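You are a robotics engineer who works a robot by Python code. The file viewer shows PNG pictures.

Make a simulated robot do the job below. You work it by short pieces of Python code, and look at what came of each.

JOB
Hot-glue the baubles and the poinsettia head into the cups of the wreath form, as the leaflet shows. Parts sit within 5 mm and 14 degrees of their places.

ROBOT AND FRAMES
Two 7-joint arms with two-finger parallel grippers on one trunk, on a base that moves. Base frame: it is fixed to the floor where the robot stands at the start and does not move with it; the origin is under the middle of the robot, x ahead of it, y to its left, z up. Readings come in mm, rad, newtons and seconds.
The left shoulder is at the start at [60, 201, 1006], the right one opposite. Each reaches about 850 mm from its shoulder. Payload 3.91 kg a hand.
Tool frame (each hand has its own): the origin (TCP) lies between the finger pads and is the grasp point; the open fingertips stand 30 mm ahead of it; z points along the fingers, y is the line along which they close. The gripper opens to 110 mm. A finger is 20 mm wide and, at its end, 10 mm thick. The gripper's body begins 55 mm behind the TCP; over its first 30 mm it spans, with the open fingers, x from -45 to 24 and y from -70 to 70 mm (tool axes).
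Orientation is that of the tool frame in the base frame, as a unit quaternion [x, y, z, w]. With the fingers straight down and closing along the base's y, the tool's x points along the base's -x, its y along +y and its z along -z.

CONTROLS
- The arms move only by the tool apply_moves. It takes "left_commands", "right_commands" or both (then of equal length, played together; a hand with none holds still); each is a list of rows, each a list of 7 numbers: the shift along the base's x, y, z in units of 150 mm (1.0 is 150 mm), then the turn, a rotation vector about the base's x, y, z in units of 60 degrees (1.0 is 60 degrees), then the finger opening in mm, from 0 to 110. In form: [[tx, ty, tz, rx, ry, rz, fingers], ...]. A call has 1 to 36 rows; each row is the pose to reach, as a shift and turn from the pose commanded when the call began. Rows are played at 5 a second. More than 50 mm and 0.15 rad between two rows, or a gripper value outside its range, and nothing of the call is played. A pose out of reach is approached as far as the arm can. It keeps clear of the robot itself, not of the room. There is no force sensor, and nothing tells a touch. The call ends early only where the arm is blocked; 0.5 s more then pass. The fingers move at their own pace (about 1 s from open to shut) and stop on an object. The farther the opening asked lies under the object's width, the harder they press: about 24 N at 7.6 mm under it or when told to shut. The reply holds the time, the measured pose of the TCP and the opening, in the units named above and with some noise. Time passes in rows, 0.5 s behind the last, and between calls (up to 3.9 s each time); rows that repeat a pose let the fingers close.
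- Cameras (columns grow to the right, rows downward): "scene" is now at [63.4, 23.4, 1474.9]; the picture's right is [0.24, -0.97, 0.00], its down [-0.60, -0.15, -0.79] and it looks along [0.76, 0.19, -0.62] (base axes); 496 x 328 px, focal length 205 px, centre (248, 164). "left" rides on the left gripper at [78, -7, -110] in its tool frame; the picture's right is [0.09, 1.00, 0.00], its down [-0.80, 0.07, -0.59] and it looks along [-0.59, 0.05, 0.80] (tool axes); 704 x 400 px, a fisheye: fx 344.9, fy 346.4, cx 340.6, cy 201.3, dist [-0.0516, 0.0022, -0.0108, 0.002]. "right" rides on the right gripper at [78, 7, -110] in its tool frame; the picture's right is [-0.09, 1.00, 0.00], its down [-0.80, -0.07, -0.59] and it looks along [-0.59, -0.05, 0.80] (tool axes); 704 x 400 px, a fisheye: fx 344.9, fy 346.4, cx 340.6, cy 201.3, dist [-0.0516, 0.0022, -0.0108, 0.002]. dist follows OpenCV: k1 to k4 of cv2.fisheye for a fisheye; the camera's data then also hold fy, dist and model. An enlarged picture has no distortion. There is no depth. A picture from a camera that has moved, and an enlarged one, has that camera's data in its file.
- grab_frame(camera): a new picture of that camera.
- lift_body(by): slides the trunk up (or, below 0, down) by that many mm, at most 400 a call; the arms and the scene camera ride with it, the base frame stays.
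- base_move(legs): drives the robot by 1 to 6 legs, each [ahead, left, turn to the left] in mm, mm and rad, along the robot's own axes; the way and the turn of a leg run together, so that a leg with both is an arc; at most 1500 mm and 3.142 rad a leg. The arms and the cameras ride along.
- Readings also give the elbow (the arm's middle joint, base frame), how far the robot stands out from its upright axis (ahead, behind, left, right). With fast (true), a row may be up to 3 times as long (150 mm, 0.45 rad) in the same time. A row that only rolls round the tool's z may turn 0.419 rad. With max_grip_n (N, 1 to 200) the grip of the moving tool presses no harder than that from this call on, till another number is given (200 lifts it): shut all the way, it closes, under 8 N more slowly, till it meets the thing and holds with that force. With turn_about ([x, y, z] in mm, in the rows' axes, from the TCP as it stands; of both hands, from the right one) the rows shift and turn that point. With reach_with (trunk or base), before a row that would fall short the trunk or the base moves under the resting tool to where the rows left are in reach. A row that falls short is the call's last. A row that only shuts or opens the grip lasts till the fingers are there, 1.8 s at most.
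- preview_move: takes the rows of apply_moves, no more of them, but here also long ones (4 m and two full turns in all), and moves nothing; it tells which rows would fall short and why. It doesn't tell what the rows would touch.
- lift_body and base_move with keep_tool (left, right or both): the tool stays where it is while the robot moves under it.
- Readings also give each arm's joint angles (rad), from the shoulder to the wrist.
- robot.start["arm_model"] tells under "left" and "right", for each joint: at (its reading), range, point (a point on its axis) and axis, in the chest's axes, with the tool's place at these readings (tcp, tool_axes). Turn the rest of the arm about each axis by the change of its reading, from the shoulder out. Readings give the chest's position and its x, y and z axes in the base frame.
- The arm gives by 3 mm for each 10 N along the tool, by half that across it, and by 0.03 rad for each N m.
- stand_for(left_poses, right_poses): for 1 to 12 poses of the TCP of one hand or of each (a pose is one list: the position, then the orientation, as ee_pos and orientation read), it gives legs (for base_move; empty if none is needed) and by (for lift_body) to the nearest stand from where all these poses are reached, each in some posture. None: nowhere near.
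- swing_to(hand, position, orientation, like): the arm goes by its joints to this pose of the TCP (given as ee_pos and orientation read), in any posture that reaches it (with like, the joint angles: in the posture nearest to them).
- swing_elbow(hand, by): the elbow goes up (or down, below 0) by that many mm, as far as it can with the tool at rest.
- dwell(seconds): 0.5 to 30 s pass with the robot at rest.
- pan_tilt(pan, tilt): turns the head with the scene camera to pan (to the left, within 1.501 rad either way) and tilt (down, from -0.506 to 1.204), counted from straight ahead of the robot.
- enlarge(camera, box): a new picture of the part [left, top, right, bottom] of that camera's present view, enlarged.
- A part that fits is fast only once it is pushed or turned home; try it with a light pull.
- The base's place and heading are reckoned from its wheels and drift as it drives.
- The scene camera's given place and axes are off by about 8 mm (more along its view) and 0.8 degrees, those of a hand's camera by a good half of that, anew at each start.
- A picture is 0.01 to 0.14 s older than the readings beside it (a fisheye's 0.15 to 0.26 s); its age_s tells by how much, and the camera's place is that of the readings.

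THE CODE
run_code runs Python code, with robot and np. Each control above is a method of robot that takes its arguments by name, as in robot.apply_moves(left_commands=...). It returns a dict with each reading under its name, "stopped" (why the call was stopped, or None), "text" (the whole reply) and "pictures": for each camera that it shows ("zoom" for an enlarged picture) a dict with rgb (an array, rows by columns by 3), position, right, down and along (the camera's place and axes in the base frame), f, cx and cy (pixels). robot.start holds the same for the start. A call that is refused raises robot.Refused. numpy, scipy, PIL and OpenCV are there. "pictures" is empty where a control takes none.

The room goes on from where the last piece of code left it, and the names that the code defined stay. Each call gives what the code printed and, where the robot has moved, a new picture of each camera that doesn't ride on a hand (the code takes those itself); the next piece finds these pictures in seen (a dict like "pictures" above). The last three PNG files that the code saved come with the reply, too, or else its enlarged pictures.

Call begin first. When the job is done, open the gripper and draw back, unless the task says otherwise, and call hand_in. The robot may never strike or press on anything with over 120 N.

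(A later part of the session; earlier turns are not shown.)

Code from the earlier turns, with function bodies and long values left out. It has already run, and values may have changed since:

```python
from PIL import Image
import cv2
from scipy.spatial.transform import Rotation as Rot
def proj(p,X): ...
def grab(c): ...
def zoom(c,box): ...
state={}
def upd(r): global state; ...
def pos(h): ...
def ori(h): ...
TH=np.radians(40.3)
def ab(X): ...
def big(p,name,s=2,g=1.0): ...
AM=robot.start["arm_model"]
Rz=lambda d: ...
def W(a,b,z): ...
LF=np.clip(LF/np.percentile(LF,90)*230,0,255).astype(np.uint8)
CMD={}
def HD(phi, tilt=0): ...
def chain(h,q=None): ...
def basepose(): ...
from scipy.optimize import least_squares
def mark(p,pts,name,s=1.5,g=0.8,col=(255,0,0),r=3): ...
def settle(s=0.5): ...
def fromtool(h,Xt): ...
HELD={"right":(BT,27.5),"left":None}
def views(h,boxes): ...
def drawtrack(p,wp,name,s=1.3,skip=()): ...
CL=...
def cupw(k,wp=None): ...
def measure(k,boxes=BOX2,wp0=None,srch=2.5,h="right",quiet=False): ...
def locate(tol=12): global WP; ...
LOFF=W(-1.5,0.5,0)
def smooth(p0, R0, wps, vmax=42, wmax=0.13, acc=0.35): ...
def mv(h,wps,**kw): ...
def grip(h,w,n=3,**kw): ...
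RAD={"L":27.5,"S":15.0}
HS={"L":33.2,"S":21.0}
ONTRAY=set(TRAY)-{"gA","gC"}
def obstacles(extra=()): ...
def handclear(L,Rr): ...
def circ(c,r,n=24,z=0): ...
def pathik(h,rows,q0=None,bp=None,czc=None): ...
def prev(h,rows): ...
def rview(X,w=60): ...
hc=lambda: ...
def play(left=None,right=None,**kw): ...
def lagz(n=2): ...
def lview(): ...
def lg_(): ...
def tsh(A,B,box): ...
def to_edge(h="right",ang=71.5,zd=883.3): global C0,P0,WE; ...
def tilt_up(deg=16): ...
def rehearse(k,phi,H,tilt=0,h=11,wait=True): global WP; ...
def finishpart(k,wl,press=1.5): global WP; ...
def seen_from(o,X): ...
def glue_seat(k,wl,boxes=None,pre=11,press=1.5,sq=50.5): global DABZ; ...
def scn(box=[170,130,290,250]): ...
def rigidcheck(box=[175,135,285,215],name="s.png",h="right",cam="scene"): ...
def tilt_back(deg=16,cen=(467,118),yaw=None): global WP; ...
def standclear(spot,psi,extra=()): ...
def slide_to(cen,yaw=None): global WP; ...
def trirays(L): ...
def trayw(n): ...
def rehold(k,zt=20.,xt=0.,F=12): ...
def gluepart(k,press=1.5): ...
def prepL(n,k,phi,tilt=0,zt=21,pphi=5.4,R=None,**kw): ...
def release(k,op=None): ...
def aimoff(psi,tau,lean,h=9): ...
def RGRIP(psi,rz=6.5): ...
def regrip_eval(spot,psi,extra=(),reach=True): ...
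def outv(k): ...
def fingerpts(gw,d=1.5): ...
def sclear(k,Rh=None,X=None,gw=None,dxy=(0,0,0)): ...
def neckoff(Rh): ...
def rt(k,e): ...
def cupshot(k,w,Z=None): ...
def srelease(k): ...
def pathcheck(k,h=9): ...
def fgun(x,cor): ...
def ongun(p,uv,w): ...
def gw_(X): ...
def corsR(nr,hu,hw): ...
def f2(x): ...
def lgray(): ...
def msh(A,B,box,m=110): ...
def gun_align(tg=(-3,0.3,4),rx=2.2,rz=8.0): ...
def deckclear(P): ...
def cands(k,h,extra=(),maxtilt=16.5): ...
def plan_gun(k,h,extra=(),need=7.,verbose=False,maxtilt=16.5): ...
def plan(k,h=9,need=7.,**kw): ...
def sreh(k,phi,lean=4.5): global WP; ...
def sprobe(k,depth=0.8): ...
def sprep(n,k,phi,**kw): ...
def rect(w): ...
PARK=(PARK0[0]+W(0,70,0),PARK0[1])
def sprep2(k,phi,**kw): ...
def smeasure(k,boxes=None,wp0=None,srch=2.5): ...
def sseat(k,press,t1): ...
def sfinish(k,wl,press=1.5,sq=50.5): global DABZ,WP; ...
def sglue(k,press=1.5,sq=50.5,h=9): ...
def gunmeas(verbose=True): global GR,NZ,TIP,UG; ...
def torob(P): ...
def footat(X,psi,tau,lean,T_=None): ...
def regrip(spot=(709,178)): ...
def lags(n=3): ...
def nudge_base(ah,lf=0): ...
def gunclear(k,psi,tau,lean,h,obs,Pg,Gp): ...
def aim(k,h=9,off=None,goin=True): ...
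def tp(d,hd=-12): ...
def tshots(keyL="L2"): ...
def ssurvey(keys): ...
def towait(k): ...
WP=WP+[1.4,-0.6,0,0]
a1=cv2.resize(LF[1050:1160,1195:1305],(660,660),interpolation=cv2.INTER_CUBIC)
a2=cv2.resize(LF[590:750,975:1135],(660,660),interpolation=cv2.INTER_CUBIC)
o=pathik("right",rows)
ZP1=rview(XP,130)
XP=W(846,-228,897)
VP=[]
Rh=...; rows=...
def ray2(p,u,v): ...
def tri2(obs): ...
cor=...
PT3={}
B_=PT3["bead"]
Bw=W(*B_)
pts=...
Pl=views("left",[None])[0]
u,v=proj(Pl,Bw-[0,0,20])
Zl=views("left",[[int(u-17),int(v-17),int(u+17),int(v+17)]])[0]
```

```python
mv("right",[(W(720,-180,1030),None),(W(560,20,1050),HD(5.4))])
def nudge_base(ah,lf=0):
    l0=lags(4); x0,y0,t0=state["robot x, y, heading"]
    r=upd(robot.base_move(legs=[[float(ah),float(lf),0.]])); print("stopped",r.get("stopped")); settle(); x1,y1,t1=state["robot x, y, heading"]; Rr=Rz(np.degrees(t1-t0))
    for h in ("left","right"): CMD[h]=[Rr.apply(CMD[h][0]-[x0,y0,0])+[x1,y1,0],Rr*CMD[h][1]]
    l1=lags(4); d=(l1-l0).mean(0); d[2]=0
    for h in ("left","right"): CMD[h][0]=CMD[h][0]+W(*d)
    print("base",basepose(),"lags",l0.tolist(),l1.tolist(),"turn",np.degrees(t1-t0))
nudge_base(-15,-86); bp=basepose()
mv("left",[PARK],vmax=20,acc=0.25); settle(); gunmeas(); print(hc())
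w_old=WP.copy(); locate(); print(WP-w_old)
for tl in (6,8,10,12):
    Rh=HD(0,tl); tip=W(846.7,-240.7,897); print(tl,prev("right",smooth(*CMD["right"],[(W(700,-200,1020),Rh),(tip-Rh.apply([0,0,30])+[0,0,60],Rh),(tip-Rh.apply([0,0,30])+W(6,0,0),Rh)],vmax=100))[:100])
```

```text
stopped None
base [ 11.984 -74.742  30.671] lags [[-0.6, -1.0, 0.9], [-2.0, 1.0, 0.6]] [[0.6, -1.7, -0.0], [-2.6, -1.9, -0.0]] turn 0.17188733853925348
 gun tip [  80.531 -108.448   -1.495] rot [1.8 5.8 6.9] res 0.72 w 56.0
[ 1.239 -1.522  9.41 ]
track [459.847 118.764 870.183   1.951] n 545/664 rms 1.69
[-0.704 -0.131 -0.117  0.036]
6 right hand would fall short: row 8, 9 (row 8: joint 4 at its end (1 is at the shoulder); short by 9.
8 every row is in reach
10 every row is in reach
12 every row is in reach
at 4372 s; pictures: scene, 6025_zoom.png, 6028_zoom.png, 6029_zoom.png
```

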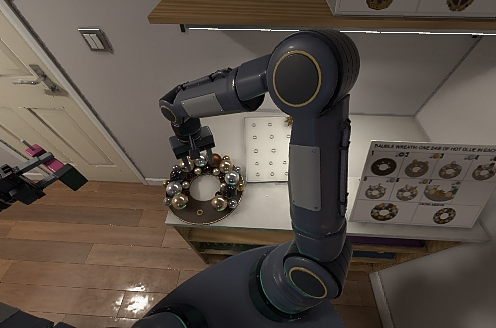

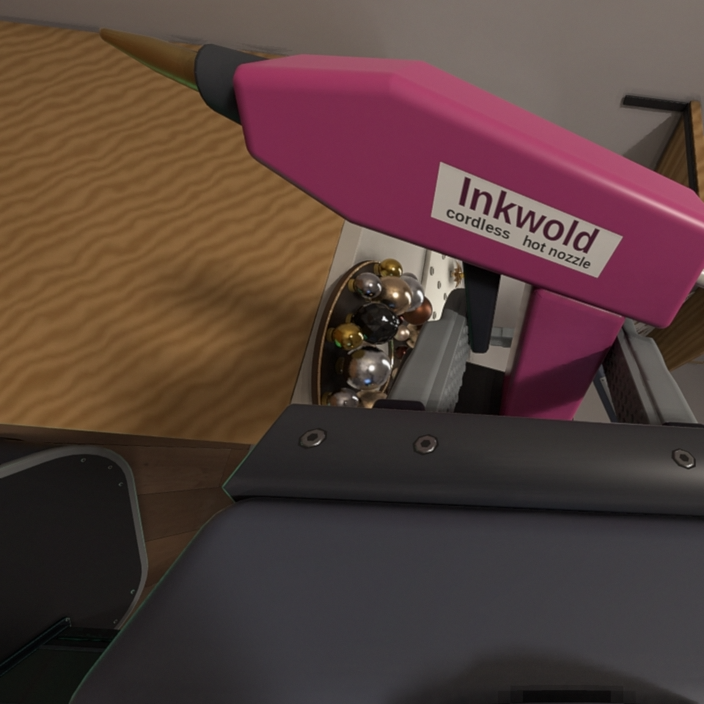

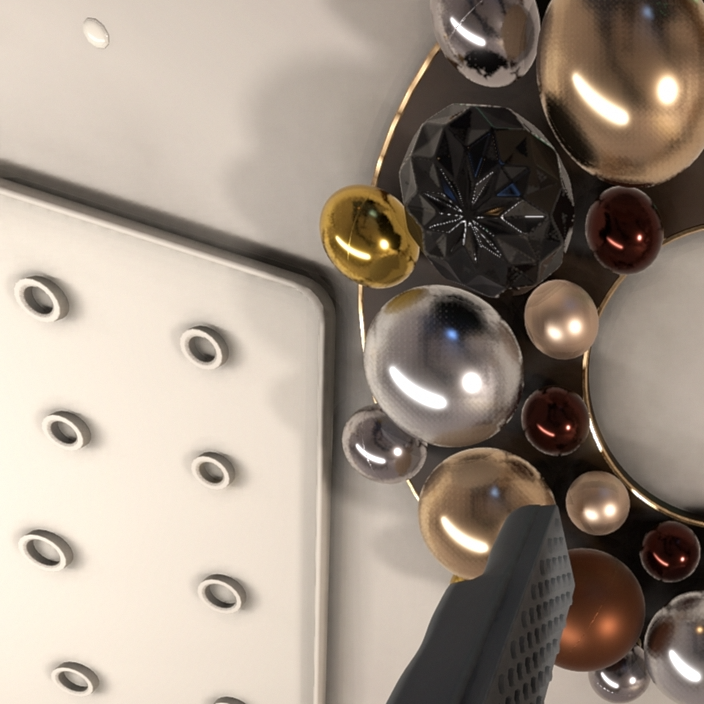

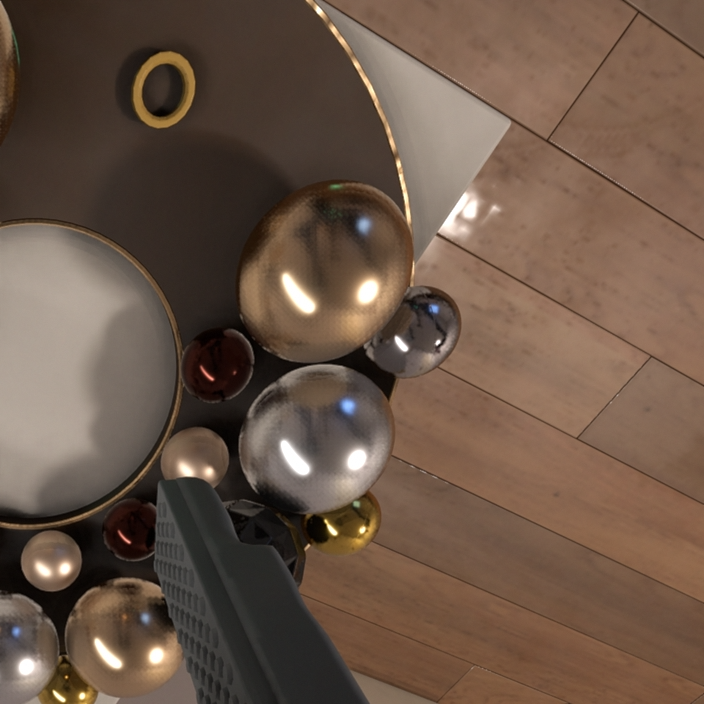

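```python
import inspect
print(RAD,HS,CL["P"],ONTRAY,HELD,LOFF,PT3, WP, state["left_grip_width"], ab(pos("right")))
```

```text
{'L': 27.78, 'S': 15.85} {'L': 32.2, 'S': 19.8} [-109.993    0.       0.   ] set() {'right': None, 'left': None} [-1.467 -0.589  0.   ] {'bead': array([ 846.685, -240.701,  907.124]), 'O1': array([ 804.482, -249.004,  883.24 ]), 'O2': array([ 811.097, -216.484,  883.148]), 'O3': array([ 838.786, -198.214,  883.161]), 'O4': array([ 870.644, -204.847,  883.329]), 'O8': array([ 822.673, -276.532,  883.456]), 'O7': array([ 853.115, -281.641,  886.274]), 'I1': array([ 815.713, -234.222,  894.301]), 'I2': array([ 829.571, -214.768,  893.899]), 'I3': array([ 853.046, -210.169,  893.837]), 'I8': array([ 821.058, -258.013,  893.462]), 'I7': array([ 840.7  , -271.225,  893.952])} [459.847 118.764 870.183   1.951] 56.0 [ 437.247   98.447 1074.5  ]
at 4372 s; pictures: none, as the robot has not moved
```

```python
p=grab("scene"); big(p,"s.png",2,0.8)
p=grab("right"); big(p,"r.png",1.5,0.8)
```

```text
at 4372 s; pictures: s.png, r.png
```

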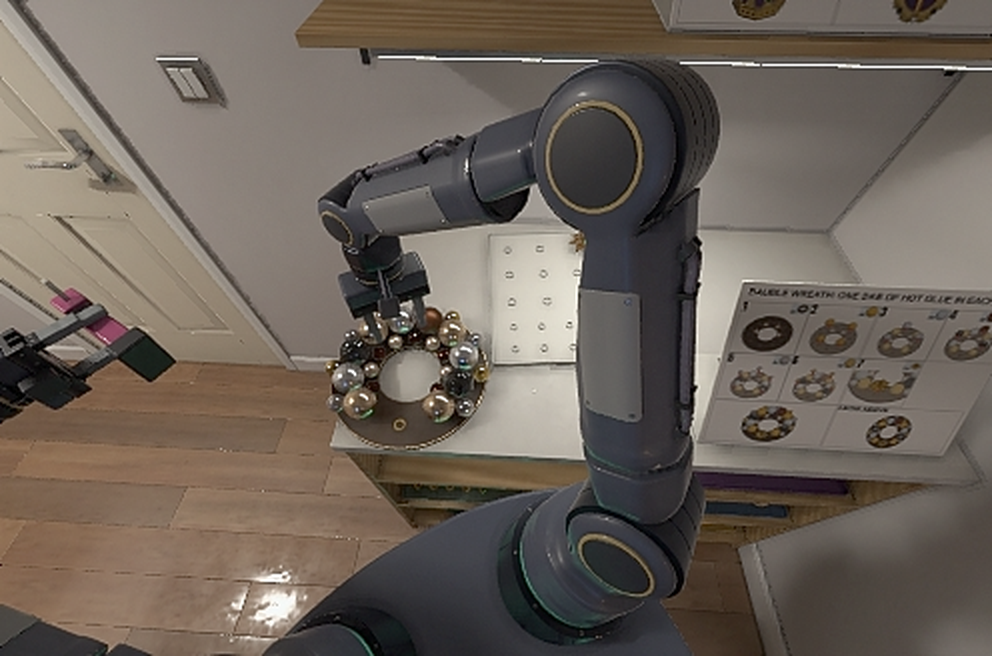

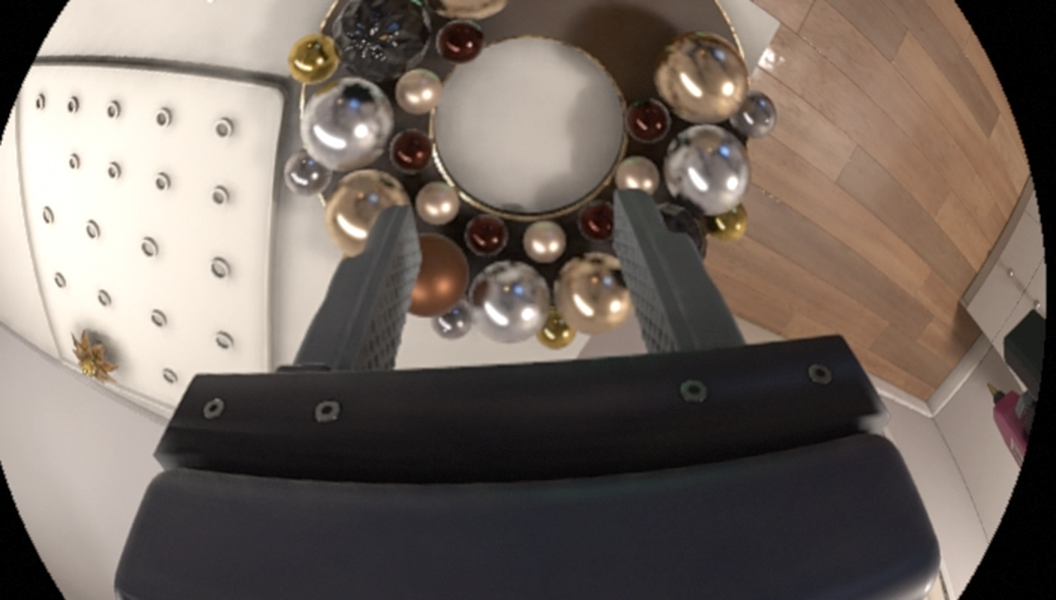

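```python
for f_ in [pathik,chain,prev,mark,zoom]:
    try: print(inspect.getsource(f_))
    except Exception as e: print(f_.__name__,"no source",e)
bp=basepose(); print(bp, state["right_joint angles"])
FL=W(846.7,-240.7,907.1)
for tilt in (6,8,10):
    Rh=HD(0,tilt); tc=np.r_[FL[:2],897]-Rh.apply([0,0,30]); 
    # knob centre on finger centre line
    c=CMD["right"][0]
    rows=smooth(*CMD["right"],[(np.r_[tc[:2],1030]-W(60,0,0),Rh),(tc+[0,0,45],None),(tc-[0,0,3],None)])
    print(tilt,len(rows),prev("right",rows)[:200])
print(type(VP), len(VP))
```

```text
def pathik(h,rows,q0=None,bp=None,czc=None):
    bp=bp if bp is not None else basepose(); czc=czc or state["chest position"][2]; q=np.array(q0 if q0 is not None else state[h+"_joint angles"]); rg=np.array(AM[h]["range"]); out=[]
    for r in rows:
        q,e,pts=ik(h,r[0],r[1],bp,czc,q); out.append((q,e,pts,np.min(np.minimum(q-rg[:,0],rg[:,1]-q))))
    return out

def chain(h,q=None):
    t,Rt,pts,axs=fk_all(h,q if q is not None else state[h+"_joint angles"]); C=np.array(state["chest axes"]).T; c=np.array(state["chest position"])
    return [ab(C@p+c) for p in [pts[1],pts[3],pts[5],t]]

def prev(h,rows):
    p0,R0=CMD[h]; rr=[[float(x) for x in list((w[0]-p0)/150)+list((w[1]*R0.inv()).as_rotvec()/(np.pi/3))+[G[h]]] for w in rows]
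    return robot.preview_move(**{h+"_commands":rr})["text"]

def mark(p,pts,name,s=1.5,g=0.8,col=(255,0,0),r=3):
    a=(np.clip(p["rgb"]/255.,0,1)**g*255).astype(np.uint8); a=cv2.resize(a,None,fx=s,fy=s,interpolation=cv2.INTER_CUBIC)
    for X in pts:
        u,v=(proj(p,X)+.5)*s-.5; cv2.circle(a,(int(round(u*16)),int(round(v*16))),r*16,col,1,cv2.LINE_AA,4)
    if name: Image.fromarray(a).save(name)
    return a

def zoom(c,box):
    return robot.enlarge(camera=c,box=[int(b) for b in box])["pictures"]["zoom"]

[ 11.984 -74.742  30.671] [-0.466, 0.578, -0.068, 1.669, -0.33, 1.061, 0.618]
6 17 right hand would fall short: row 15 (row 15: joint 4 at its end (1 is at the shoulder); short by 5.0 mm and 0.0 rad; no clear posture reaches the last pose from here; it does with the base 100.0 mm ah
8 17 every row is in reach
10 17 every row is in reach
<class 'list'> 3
at 4372 s; pictures: scene
```

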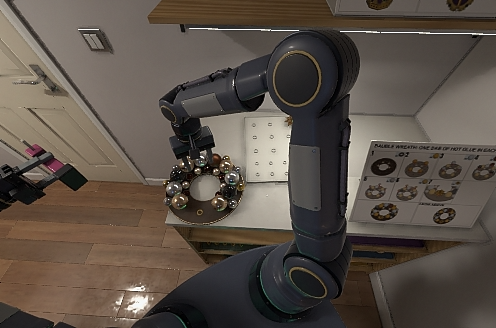

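```python
RP=HD(0,10); KN=np.r_[FL[:2],901.5]   # knob centre
ZT=25.5
tc=KN-RP.apply([0,0,ZT]); print(ab(tc))
rows=smooth(*CMD["right"],[(np.r_[tc[:2],1030]-W(60,0,0),RP),(tc+[0,0,45],None)])
for o in pathik("right",rows)[::2]: print(np.round(o[0],2),round(float(np.linalg.norm(o[1])),1),[np.round(ab(x)) for x in o[2]] if len(o[2])<6 else len(o[2]))
```

```text
[ 842.272 -240.7    926.613]
[-0.43  0.59 -0.07  1.65 -0.33  1.05  0.58] 0.0 [array([  -8., -274., 1140.]), array([ 156., -321., 1432.]), array([ 405., -213., 1279.])]
[-0.32  0.54 -0.13  1.67 -0.35  1.01  0.51] 0.0 [array([  -8., -274., 1140.]), array([ 148., -345., 1431.]), array([ 409., -279., 1272.])]
[-0.18  0.52 -0.18  1.63 -0.35  0.98  0.4 ] 0.0 [array([  -8., -274., 1140.]), array([ 145., -369., 1426.]), array([ 412., -356., 1264.])]
[-0.04  0.54 -0.21  1.54 -0.32  0.96  0.29] 0.0 [array([  -8., -274., 1140.]), array([ 150., -392., 1415.]), array([ 416., -432., 1257.])]
[ 0.12  0.59 -0.22  1.39 -0.28  0.96  0.19] 0.0 [array([  -8., -274., 1140.]), array([ 161., -417., 1396.]), array([ 419., -507., 1248.])]
[ 0.27  0.69 -0.22  1.18 -0.22  1.01  0.1 ] 0.0 [array([  -8., -274., 1140.]), array([ 175., -445., 1367.]), array([ 424., -582., 1240.])]
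[ 0.41  0.83 -0.21  0.87 -0.16  1.1   0.03] 0.0 [array([  -8., -274., 1140.]), array([ 192., -477., 1322.]), array([ 430., -658., 1231.])]
[ 0.48  1.1  -0.18  0.46 -0.13  1.23 -0.  ] 0.0 [array([  -8., -274., 1140.]), array([ 229., -494., 1236.]), array([ 468., -688., 1183.])]
at 4372 s; pictures: none, as the robot has not moved
```

```python
rows=smooth(*CMD["right"],[(W(620,-120,1005),RP),(tc+[0,0,45],None)],vmax=35)
print([np.round(o[2][2]) for o in pathik("right",rows)[::2]])
t=prev("right",rows); assert t.startswith("every"),t
play(right=[(p,r,40) for p,r in rows]); settle(); settle()
print(ab(pos("right")-CMD["right"][0]), state["right_joint angles"], state["chest position"])
Z=rview(FL,110)
pts=[W(*v) for v in PT3.values()]
mark(Z,pts,"r.png",1.4,0.7)
```

```text
[array([ 446.,   90., 1277.]), array([ 475.,   45., 1263.]), array([ 508.,   -7., 1246.]), array([ 542.,  -57., 1229.]), array([ 575., -107., 1212.]), array([ 628., -143., 1200.]), array([ 687., -176., 1192.]), array([ 746., -208., 1183.]), array([ 796., -235., 1175.])]
[-2.711 -1.149 -0.113] [0.494, 1.133, -0.166, 0.412, -0.147, 1.236, 0.003] [55.7, -46.8, 1138.9]
at 4378 s; pictures: scene, r.png
```

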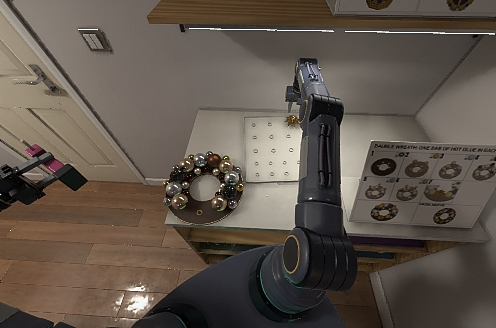

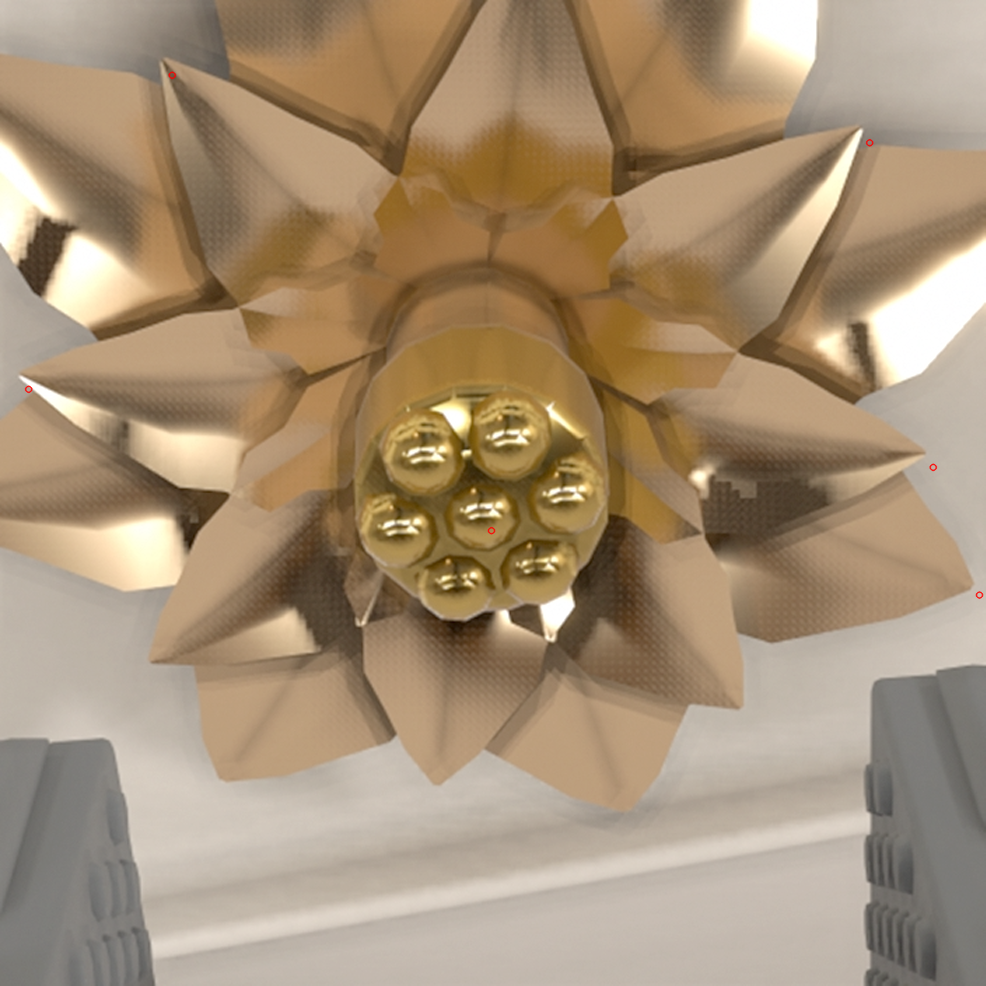

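```python
def flfit(Z,uv,s=1.0):
    # shift of flower model (table axes) that matches clicked pixel points
    ks=list(uv); U=(np.array([uv[k] for k in ks],float)+.5)/s-.5; P=np.array([W(*PT3[k]) for k in ks])
    r=least_squares(lambda x:(proj(Z,P+W(*x))-U).ravel(),np.zeros(3)); return r.x,np.abs(r.fun).max()
for k,v in PT3.items(): print(k,((proj(Z,W(*v))+.5)*1.4-.5).round())
tc0=tc.copy()
play(right=[(p,r,28) for p,r in smooth(*CMD["right"],[(tc+W(-0.7,-0.5,15),None)],vmax=10)]); settle(); settle()
print(ab(pos("right")-CMD["right"][0]), state["right_joint angles"], state["chest position"],state["right_grip_width"])
Z=rview(FL,150); mark(Z,pts,"r.png",1.4,0.7)
for k,v in PT3.items(): print(k,((proj(Z,W(*v))+.5)*1.4-.5).round())
```

```text
bead [491. 530.]
O1 [ 282. -288.]
O2 [ 823. -228.]
O3 [1094.  181.]
O4 [979. 595.]
O8 [-95.  63.]
O7 [-67. 506.]
I1 [547. -48.]
I2 [869. 142.]
I3 [933. 467.]
I8 [172.  75.]
I7 [ 28. 389.]
[-2.274 -0.179  0.687] [0.508, 1.171, -0.166, 0.424, -0.145, 1.183, 0.003] [55.7, -46.8, 1138.9] 27.8
bead [495. 527.]
O1 [ 316. -154.]
O2 [ 780. -107.]
O3 [1004.  221.]
O4 [900. 544.]
O8 [ -2. 130.]
O7 [ 26. 481.]
I1 [544.  51.]
I2 [817. 203.]
I3 [866. 458.]
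I8 [223. 150.]
I7 [103. 399.]
at 4381 s; pictures: scene, r.png
```

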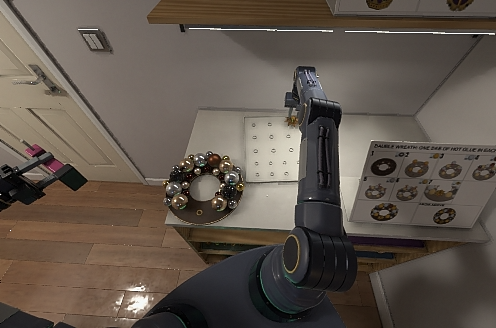

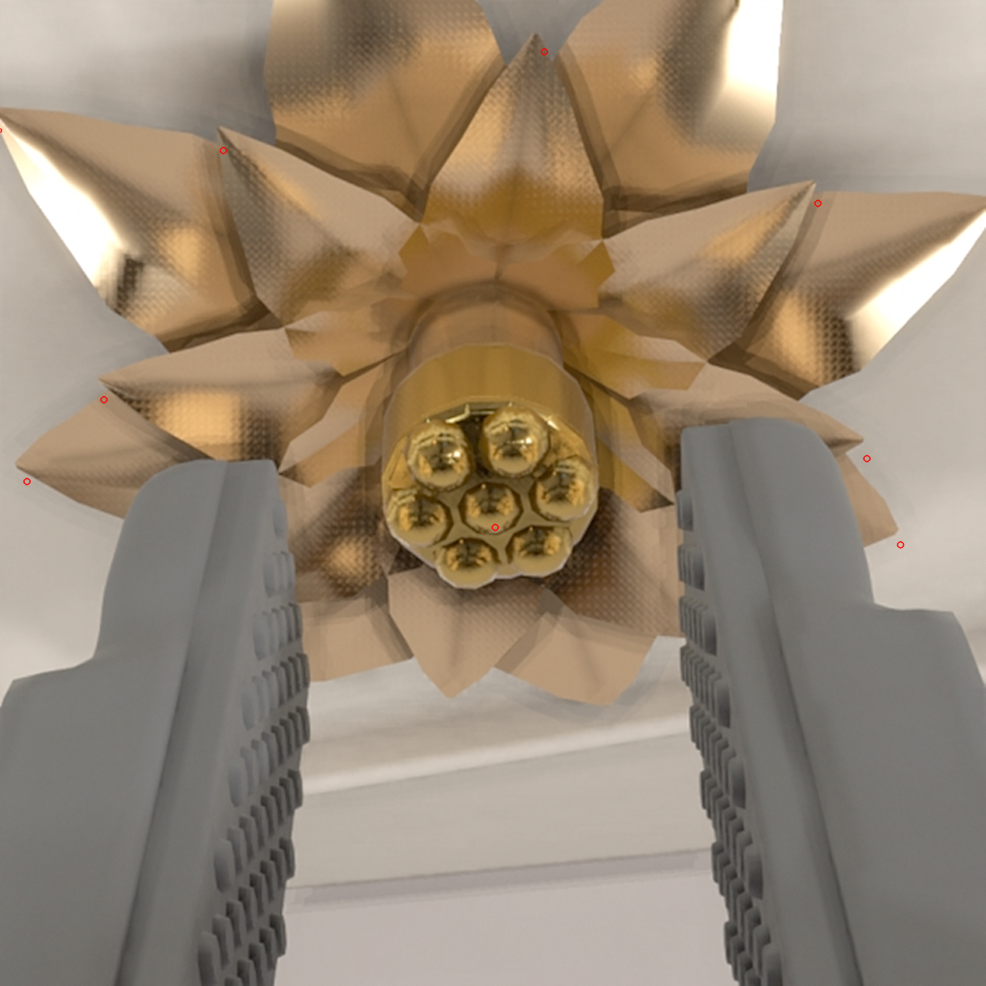

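```python
x,res=flfit(Z,dict(bead=(489,508),I1=(535,34),I2=(813,181),I3=(862,439),I8=(219,127),I7=(99,381),O4=(897,534)),1.4); print(x,res)
K2=KN+W(*x); kt=Z["Rm"].inv().apply(K2-CMD["right"][0]); print("knob in tool",kt)
d=Z["Rm"].apply(kt-[0,0,ZT]); print(ab(d))
c=CMD["right"][0]; mv("right",[(c+np.r_[d[:2],d[2]+9],None),(c+d+[0,0,1.0],None)],vmax=4); settle(); settle()
print(ab(pos("right")-CMD["right"][0]), ab(CMD["right"][0]))
Z=rview(FL,150); mark(Z,[p+W(*x) for p in pts],"r.png",1.4,0.7)
```

```text
[-1.095 -0.278 -0.929] 3.6532006496377107
knob in tool [ 3.273  0.262 41.109]
[ -0.464   0.28  -15.942]
[-4.153 -0.494  1.129] [ 841.108 -240.92   926.671]
at 4383 s; pictures: scene, r.png
```

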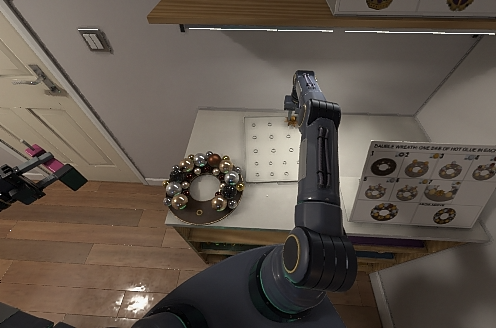

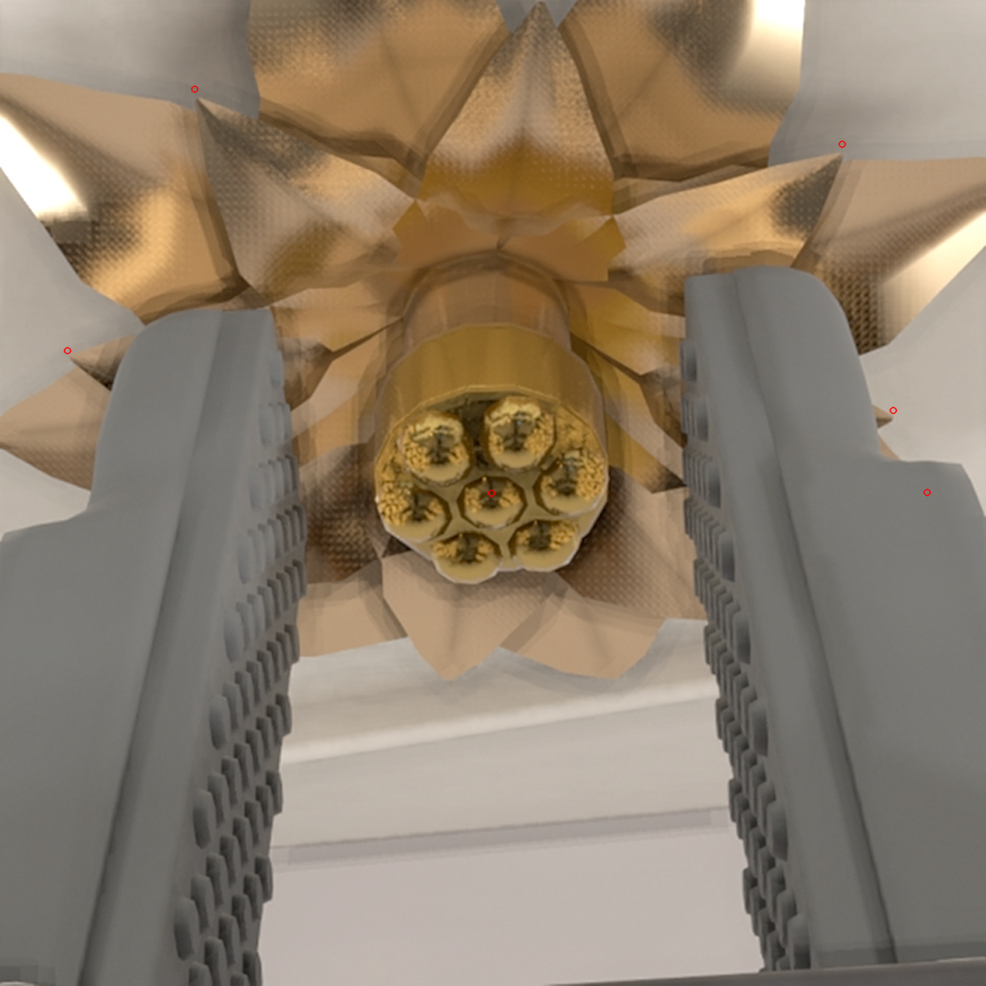

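```python
x,res=flfit(Z,dict(bead=(492,502),I1=(541,0),I2=(841,155),I3=(892,419),I8=(198,98),I7=(70,357)),1.4); print(x,res)
K2=KN+W(*x); kt=Z["Rm"].inv().apply(K2-CMD["right"][0]); print("knob in tool",kt)
print(lags(3), state["right_joint angles"], AM["right"]["range"][3], np.degrees((ori("right")*RP.inv()).as_rotvec()), np.degrees((Z["Rm"]*RP.inv()).as_rotvec()))
fp=[CMD["right"][0]+Z["Rm"].apply([xx,s*14,zz]) for s in (1,-1) for xx,zz in [(10,30),(-10,30),(10,20),(10,10),(0,30)]]
mark(Z,fp+circ(np.r_[K2[:2],K2[2]+4.1],8.2,16)+circ(np.r_[K2[:2],K2[2]-4.5],8.2,16),"r.png",1.4,0.7)
```

```text
[-0.05  -0.328 -1.246] 2.367861606745521
knob in tool [-0.848 -0.079 26.978]
[[ 0.8 -0.2  2. ]
 [-4.2 -0.5  1.1]] [0.513, 1.185, -0.166, 0.445, -0.145, 1.148, 0.005] [0.03491, 2.6529] [ 0.223 -0.124 -0.718] [ 0.133  0.041 -0.919]
at 4384 s; pictures: scene, r.png
```

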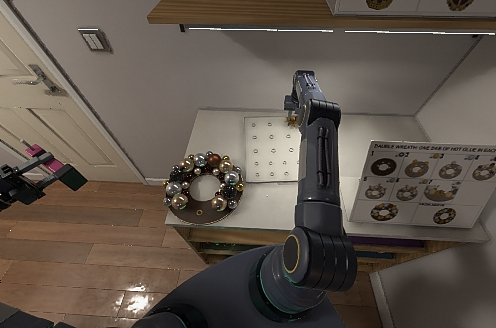

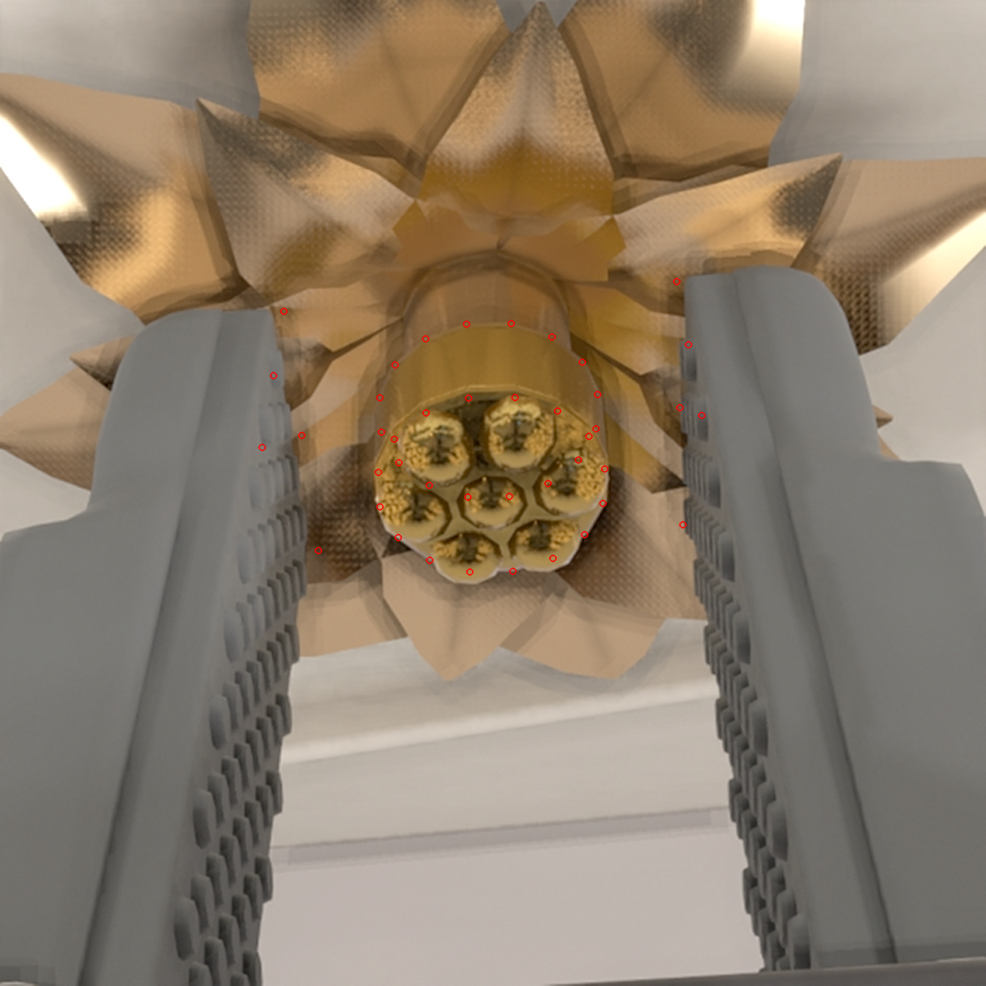

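```python
c=CMD["right"][0]; mv("right",[(c+W(0.2,-0.1,-2.5),None)],vmax=2); settle()
grip("right",21,2,max_grip_n=12); gw=grip("right",6,5); print("grip",gw)
Z1=rview(FL,150); a1=mark(Z1,[],None,0.75,0.7)
c=CMD["right"][0]; mv("right",[(c+W(-1.0,0,10),None)],vmax=3); mv("right",[(c+W(-8,0,35),None)],vmax=10); settle()
print(state["right_grip_width"],lags(1))
Z2=rview(fromtool("right",np.array([-0.8,0,19.])),150); a2=mark(Z2,[],None,0.75,0.7)
Image.fromarray(np.hstack([a1,a2])).save("r.png")
```

```text
grip 16.1
16.1 [[ 0.7 -0.3  2. ]
 [-2.1 -0.7  0.9]]
at 4393 s; pictures: scene, r.png
```

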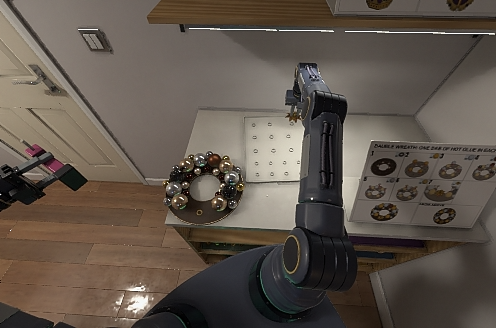

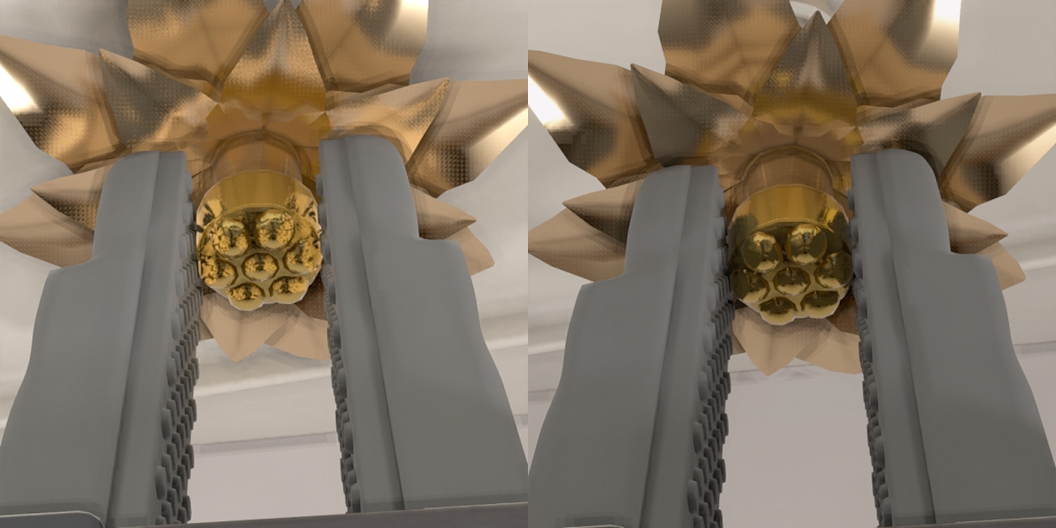

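```python
c=CMD["right"][0]; mv("right",[(W(780,-215,985),None),(W(600,-110,1015),None)],vmax=25); settle()
print(state["right_grip_width"],lags(1))
ZH=rview(fromtool("right",np.array([2,0,36.])),230); mark(ZH,[],"r.png",1.6,0.65)
# predicted from the pick pose
Rm0=Z["Rm"]; tcp0=Z["tcp"]+W(0.2,-0.1,-2.5); FT={k:Rm0.inv().apply(W(*v)+W(*x)-tcp0) for k,v in PT3.items()}
for k,v in FT.items(): print(k,v.round(1),((proj(ZH["toolcam"],v)+.5)*1.6-.5).round())
```

```text
16.1 [[ 0.5  0.3  1.8]
 [-3.1  0.5  1.9]]
bead [-2.1  0.  18.9] [567. 732.]
O1 [43.5 -9.  35.1] [434. 237.]
O2 [37.6 23.6 36.3] [777. 270.]
O3 [10.6 42.3 41.1] [939. 502.]
O4 [-20.9  36.2  46.5] [861. 728.]
O8 [ 25.1 -36.2  38.1] [201. 440.]
O7 [ -5.4 -40.8  40.6] [224. 687.]
I1 [30.8  6.  26.2] [603. 389.]
I2 [17.5 25.7 29. ] [804. 496.]
I3 [-5.5 30.6 33.1] [839. 675.]
I8 [ 25.3 -17.7  27.9] [365. 459.]
I7 [  5.6 -30.6  30.9] [279. 635.]
at 4397 s; pictures: scene, r.png
```

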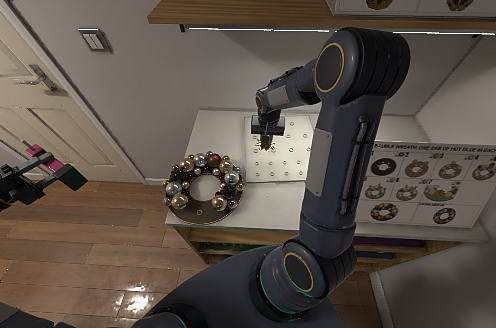

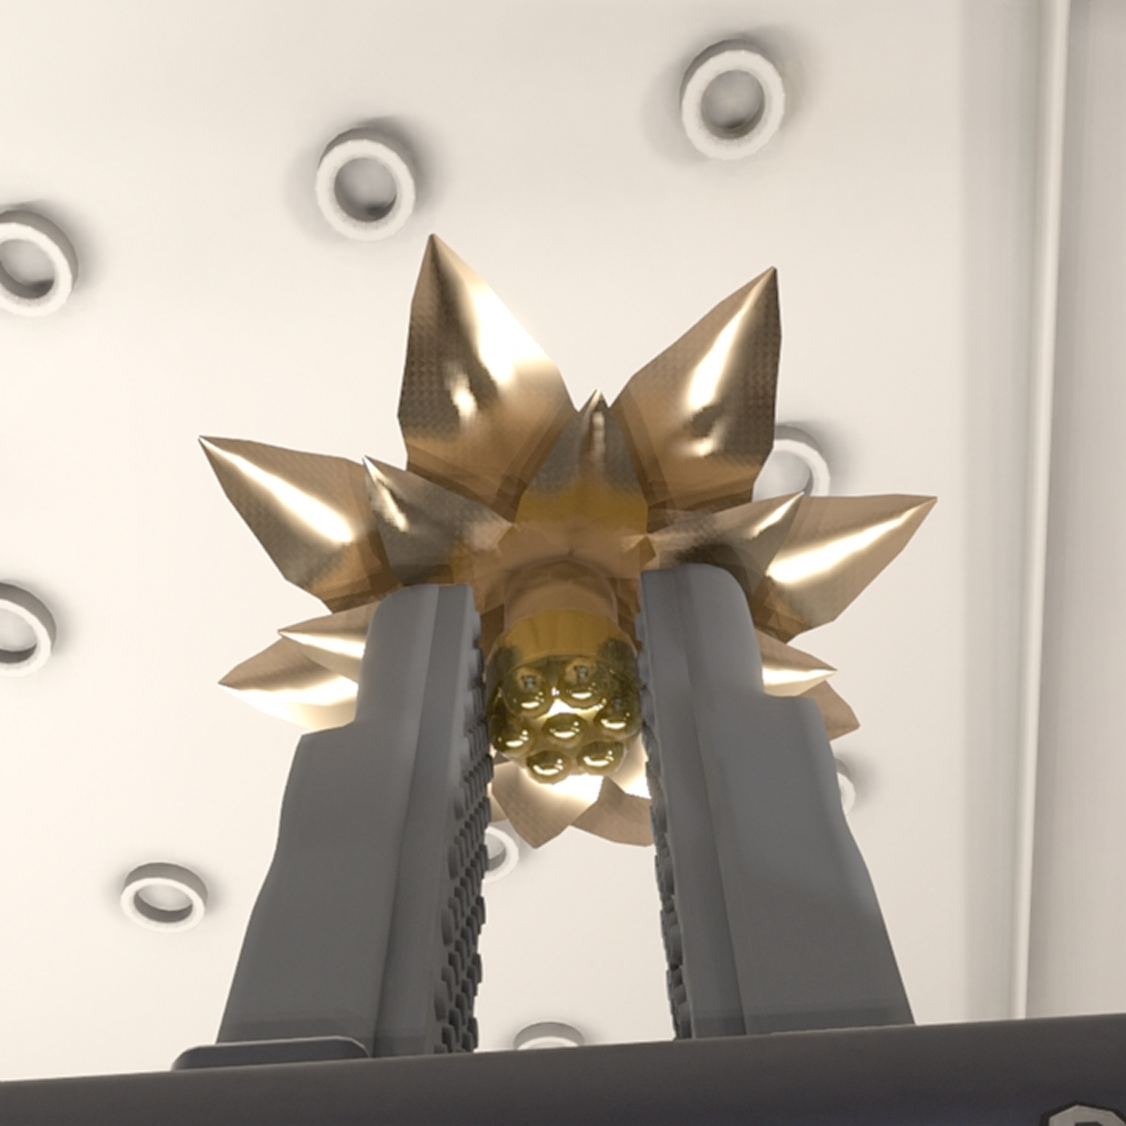

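```python
UVH=dict(O1=(433,234),O2=(774,267),O3=(938,497),O4=(859,727),O8=(199,436),O7=(218,684),I1=(599,389),I2=(803,493),I3=(837,671),I8=(364,456),I7=(278,632),bead=(565,729),I5=(535,848))
B0=PT3["bead"]
for k,v in PT3.items():
    d=v-B0; print(k,round(np.hypot(*d[:2]),1),round(np.degrees(np.arctan2(d[1],d[0])),1),round(d[2],1))
def flmodel(ro=43.0,zo=-23.9,ri=31.3,zi=-13.2):
    M={"bead":np.zeros(3)}
    for i in range(8):
        a=np.radians(191-45*i); M["O%d"%(i+1)]=np.array([ro*np.cos(a),ro*np.sin(a),zo]); a=np.radians(168.5-45*i); M["I%d"%(i+1)]=np.array([ri*np.cos(a),ri*np.sin(a),zi])
    return M
RTAB=Rz(np.degrees(TH))
def flpose(P,uv,s,R0,t0,M=None):
    M=M or flmodel(); ks=list(uv); U=(np.array([uv[k] for k in ks],float)+.5)/s-.5; Q=np.array([M[k] for k in ks])
    r=least_squares(lambda x:(proj(P,(Rot.from_rotvec(x[3:])*R0).apply(Q)+t0+x[:3])-U).ravel(),np.zeros(6),loss="soft_l1",x_scale=[1,1,1,.02,.02,.02])
    return Rot.from_rotvec(r.x[3:])*R0,t0+r.x[:3],np.degrees(r.x[3:]),r.fun
RF0=Rm0.inv()*RTAB
RF,TF,dr,res=flpose(ZH["toolcam"],UVH,1.6,RF0,FT["bead"]); print(TF,dr,np.abs(res).max(),res.round(1))
print("stem end",TF+RF.apply([0,0,-42.4]),"vs",FT["bead"]+RF0.apply([0,0,-42.4]))
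for M in (flmodel(43,-23.5,31.3,-13.2),flmodel(43,-23.9,31.0,-13.2),flmodel(43.3,-23.9,31.3,-12.8)):
    R_,T_,dr,res=flpose(ZH["toolcam"],UVH,1.6,RF0,FT["bead"],M); print(T_,dr,np.abs(res).max(),T_+R_.apply([0,0,-42.4]))
```

```text
bead 0.0 0.0 0.0
O1 43.0 -168.9 -23.9
O2 43.0 145.8 -24.0
O3 43.2 100.5 -24.0
O4 43.1 56.2 -23.8
O8 43.1 -123.8 -23.7
O7 41.4 -81.1 -20.8
I1 31.6 168.2 -12.8
I2 31.1 123.4 -13.2
I3 31.2 78.2 -13.3
I8 30.9 -146.0 -13.7
I7 31.1 -101.1 -13.2
[-1.828 -0.031 18.936] [ 0.207  0.157 -0.04 ] 1.5734401012717285 [-0.1  0.3 -0.   0.3 -1.4  0.3 -0.6 -1.   0.7  0.4  0.9 -1.1 -0.1 -0.4  1.2 -0.6  1.2  0.3 -0.8 -0.2 -1.6 -0.3  0.4  0.9 -0.1  1.1]
stem end [ 5.686 -0.284 60.664] vs [ 5.347 -0.061 60.691]
[-1.787 -0.031 18.988] [ 0.197  0.336 -0.038] 1.6195048103033685 [ 5.857 -0.276 60.693]
[-1.578 -0.007 18.586] [ 0.241 -0.175 -0.046] 0.9673918626953082 [ 5.694 -0.285 60.357]
[-2.109 -0.048 19.89 ] [ 0.244 -0.256 -0.042] 1.9983535196971616 [ 5.104 -0.327 61.671]
at 4397 s; pictures: none, as the robot has not moved
```

```python
STEM=np.array([5.65,-0.28,60.5]); HELD["right"]=(STEM,46.)
RPL=Rz(-3.5)*RTAB*RF.inv(); HP=-2.3
tcp=cupw("P")+[0,0,HP]-RPL.apply(STEM); print(ab(cupw("P")),ab(tcp))
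def petalpts():
    M=flmodel(); P=[]
    for k,v in M.items():
        if k=="bead": continue
        r=np.hypot(*v[:2]); u=np.r_[v[:2]/r,0]; t=np.cross([0,0,1],u)
        for s in np.linspace(0.2,1,9):
            wd=(10 if k[0]=="O" else 7)*min(1,(1-s)/0.4)
            for q in (-1,0,1): P.append(u*r*s+t*wd*q+[0,0,v[2]+42.4-4*(1-s)])
    return np.array(P)
C_,R_=obstacles(); PP=(RPL*RF).apply(petalpts())
for dz in (0,8,16,24,32): 
    D=np.linalg.norm((PP+cupw("P")+[0,0,HP+dz])[:,None]-C_[None],axis=2)-R_; print(dz,np.sort(D.min(0))[:4].round(1))
rows=smooth(*CMD["right"],[(np.r_[tcp[:2],1020],RPL)],vmax=30); t=prev("right",rows+[(np.r_[tcp[:2],970],RPL),(tcp-[0,0,3],RPL)]); print(t,handclear([tuple(CMD["left"])],rows+[(tcp,RPL)]))
assert t.startswith("every")
play(right=rows); settle()
e,w,ps,st=measure("P",srch=4); print(st,lags(2),state["right_joint angles"])
P_=views("right",[None])[0]; drawtrack(P_,w,"r.png",1.5)
```

```text
[349.918 115.019 870.183] [344.767 115.337 928.427]
0 [11.8 13.  35.5 36.3]
8 [ 9.2 10.5 36.9 37.7]
16 [ 8.4  9.7 39.5 40.3]
24 [ 9.2 10.5 43.1 43.9]
32 [11.8 13.  47.6 48.3]
every row is in reach 232.5370074807905
  part-cup [-0.106 -0.425 89.811] wp [460.203 119.321 869.666   1.955] n 194 frac 0.76 rms 1.79
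(194, 0.7637795275590551, np.float64(1.786815419365557)) [[-0.2  1.   0.5]
 [-3.7  0.6  0.5]] [-0.918, 0.668, -0.304, 1.943, -0.393, 0.745, 1.571]
at 4402 s; pictures: scene, r.png
```

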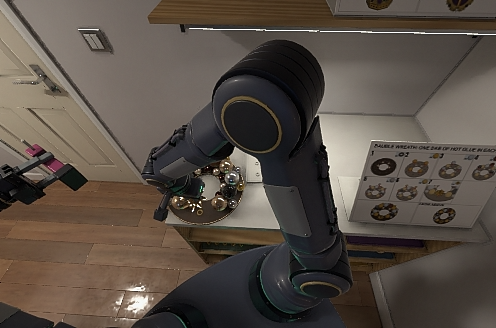

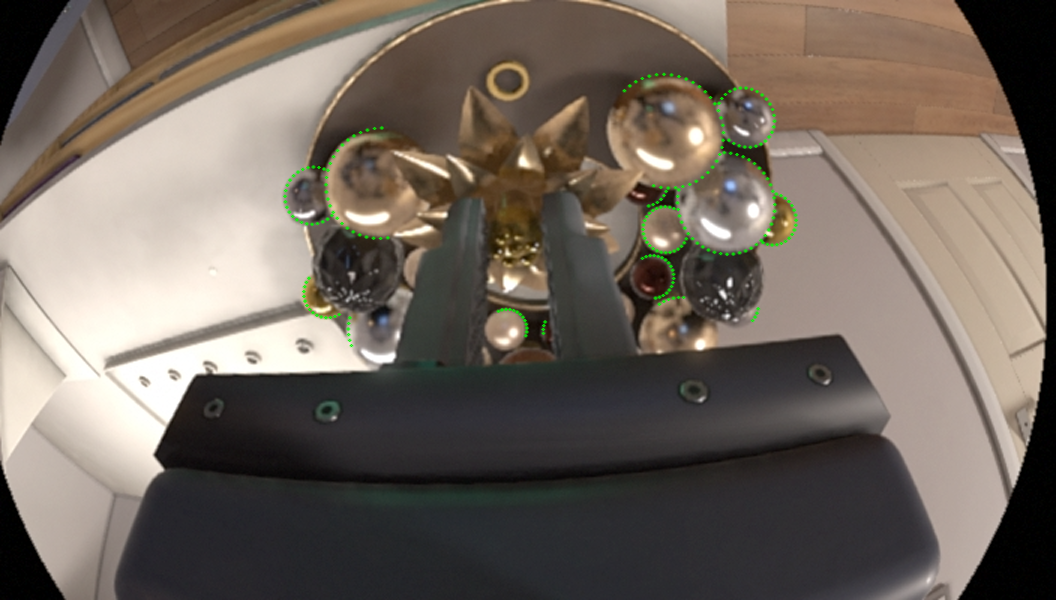

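```python
def ringfit(Z,c,rs=(7.26,10.4)):
    # radial edge search of the cup's top face
    g=cv2.GaussianBlur(Z["rgb"].astype(np.float32).sum(2),(0,0),1.5); best=None
    an=np.linspace(0,2*np.pi,48,endpoint=False); U=np.stack([np.cos(an),np.sin(an),0*an],1)
    def sm(P): uv=proj(Z,P).astype(np.float32); return cv2.remap(g,uv[:,:1],uv[:,1:],cv2.INTER_LINEAR).ravel()
    for da in np.arange(-2.5,2.51,.1):
        for db in np.arange(-2.5,2.51,.1):
            cc=c+W(da,db,3); s=np.mean(np.tanh((sm(cc+U*(rs[0]+.3))-sm(cc+U*(rs[0]-.3)))/60))+np.mean(np.tanh((sm(cc+U*(rs[1]-.3))-sm(cc+U*(rs[1]+.3)))/60))
            if best is None or s>best[0]: best=(s,da,db)
    return np.round(best,2)
ims=[]
for zz in (1020,995):
    mv("right",[(np.r_[CMD["right"][0][:2],zz],None)],vmax=15); settle()
    e,w,ps,st=measure("P",wp0=w); c=cupw("P",w); Zc=rview(c,70); print(ringfit(Zc,c))
    ims.append(mark(Zc,circ(c+[0,0,3],7.26,16)+circ(c+[0,0,3],10.4,16),None,0.8,0.65,r=1))
Image.fromarray(np.hstack(ims)).save("r.png")
```

```text
part-cup [-0.379 -0.033 88.831] wp [460.467 119.027 870.646   1.999] n 185 frac 0.73 rms 1.67
[ 1.9 -0.1  0. ]
  part-cup [-0.298 -0.821 64.005] wp [460.365 119.758 870.47    2.001] n 170 frac 0.77 rms 1.74
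[1.62 0.   0.  ]
at 4404 s; pictures: scene, r.png
```

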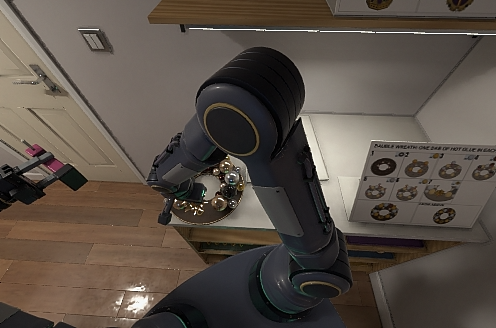

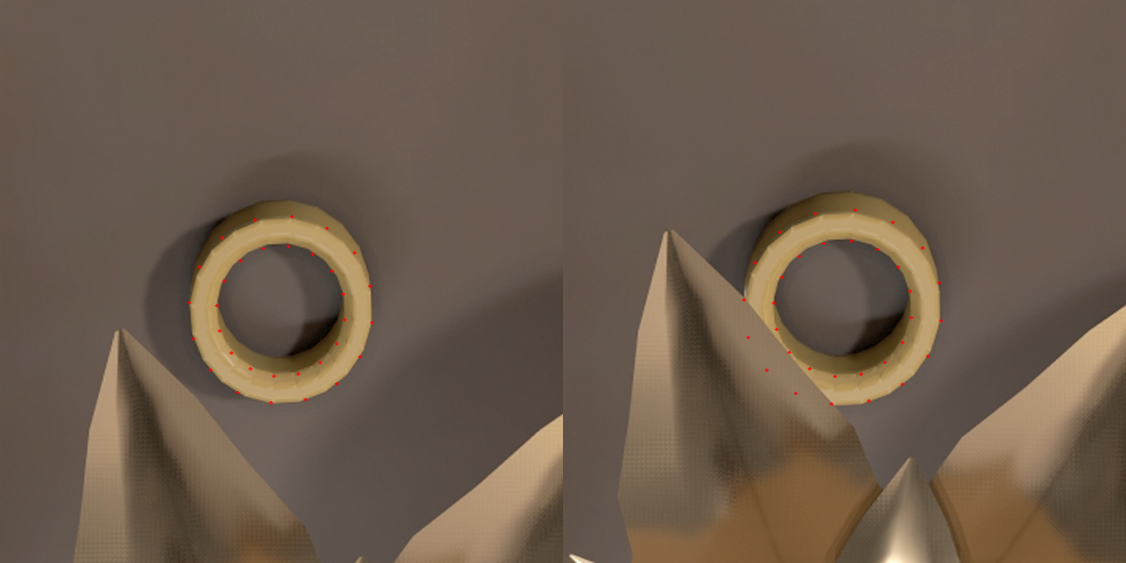

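```python
WP=np.r_[w[:2],870.3,w[3]]
c=CMD["right"][0]; zs=c[2]-(e[2]-HP); xy=(c-e)[:2]
mv("right",[(np.r_[xy,zs+35],None)],vmax=15); mv("right",[(np.r_[xy,zs+12],None)],vmax=8); settle()
e,w,ps,st=measure("P",wp0=w); l0=lagz(3); print(l0)
c=CMD["right"][0]; zs=c[2]-(e[2]-HP); xy=(c-e*0.85)[:2]
mv("right",[(np.r_[xy,zs+7.5],None)],vmax=3); settle()
e,w,ps,st=measure("P",wp0=w); print(lagz(3),zs)
def flshot(name="r.png"):
    Zf=rview(fromtool("right",np.array([2,0,36.])),230); M=flmodel(43,-23.9,31.0,-13.2)
    return mark(Zf["toolcam"],[TF+RF.apply(M[k]) for k in UVH],name,1.3,0.6,r=4)
flshot()
```

```text
part-cup [0.706 0.889 9.632] wp [459.61  118.936 870.534   2.028] n 107 frac 0.79 rms 1.54
(np.float64(0.7718314943699246), [np.float64(0.7051648277032427), np.float64(0.8051648277032655), np.float64(0.8051648277032655)])
  part-cup [-1.223 -0.556  5.997] wp [461.128 119.583 869.754   2.004] n 112 frac 0.88 rms 1.81
(np.float64(1.1034848298333675), [np.float64(1.0368181631666857), np.float64(1.1368181631667085), np.float64(1.1368181631667085)]) 928.7631818368333
at 4411 s; pictures: scene, r.png
```

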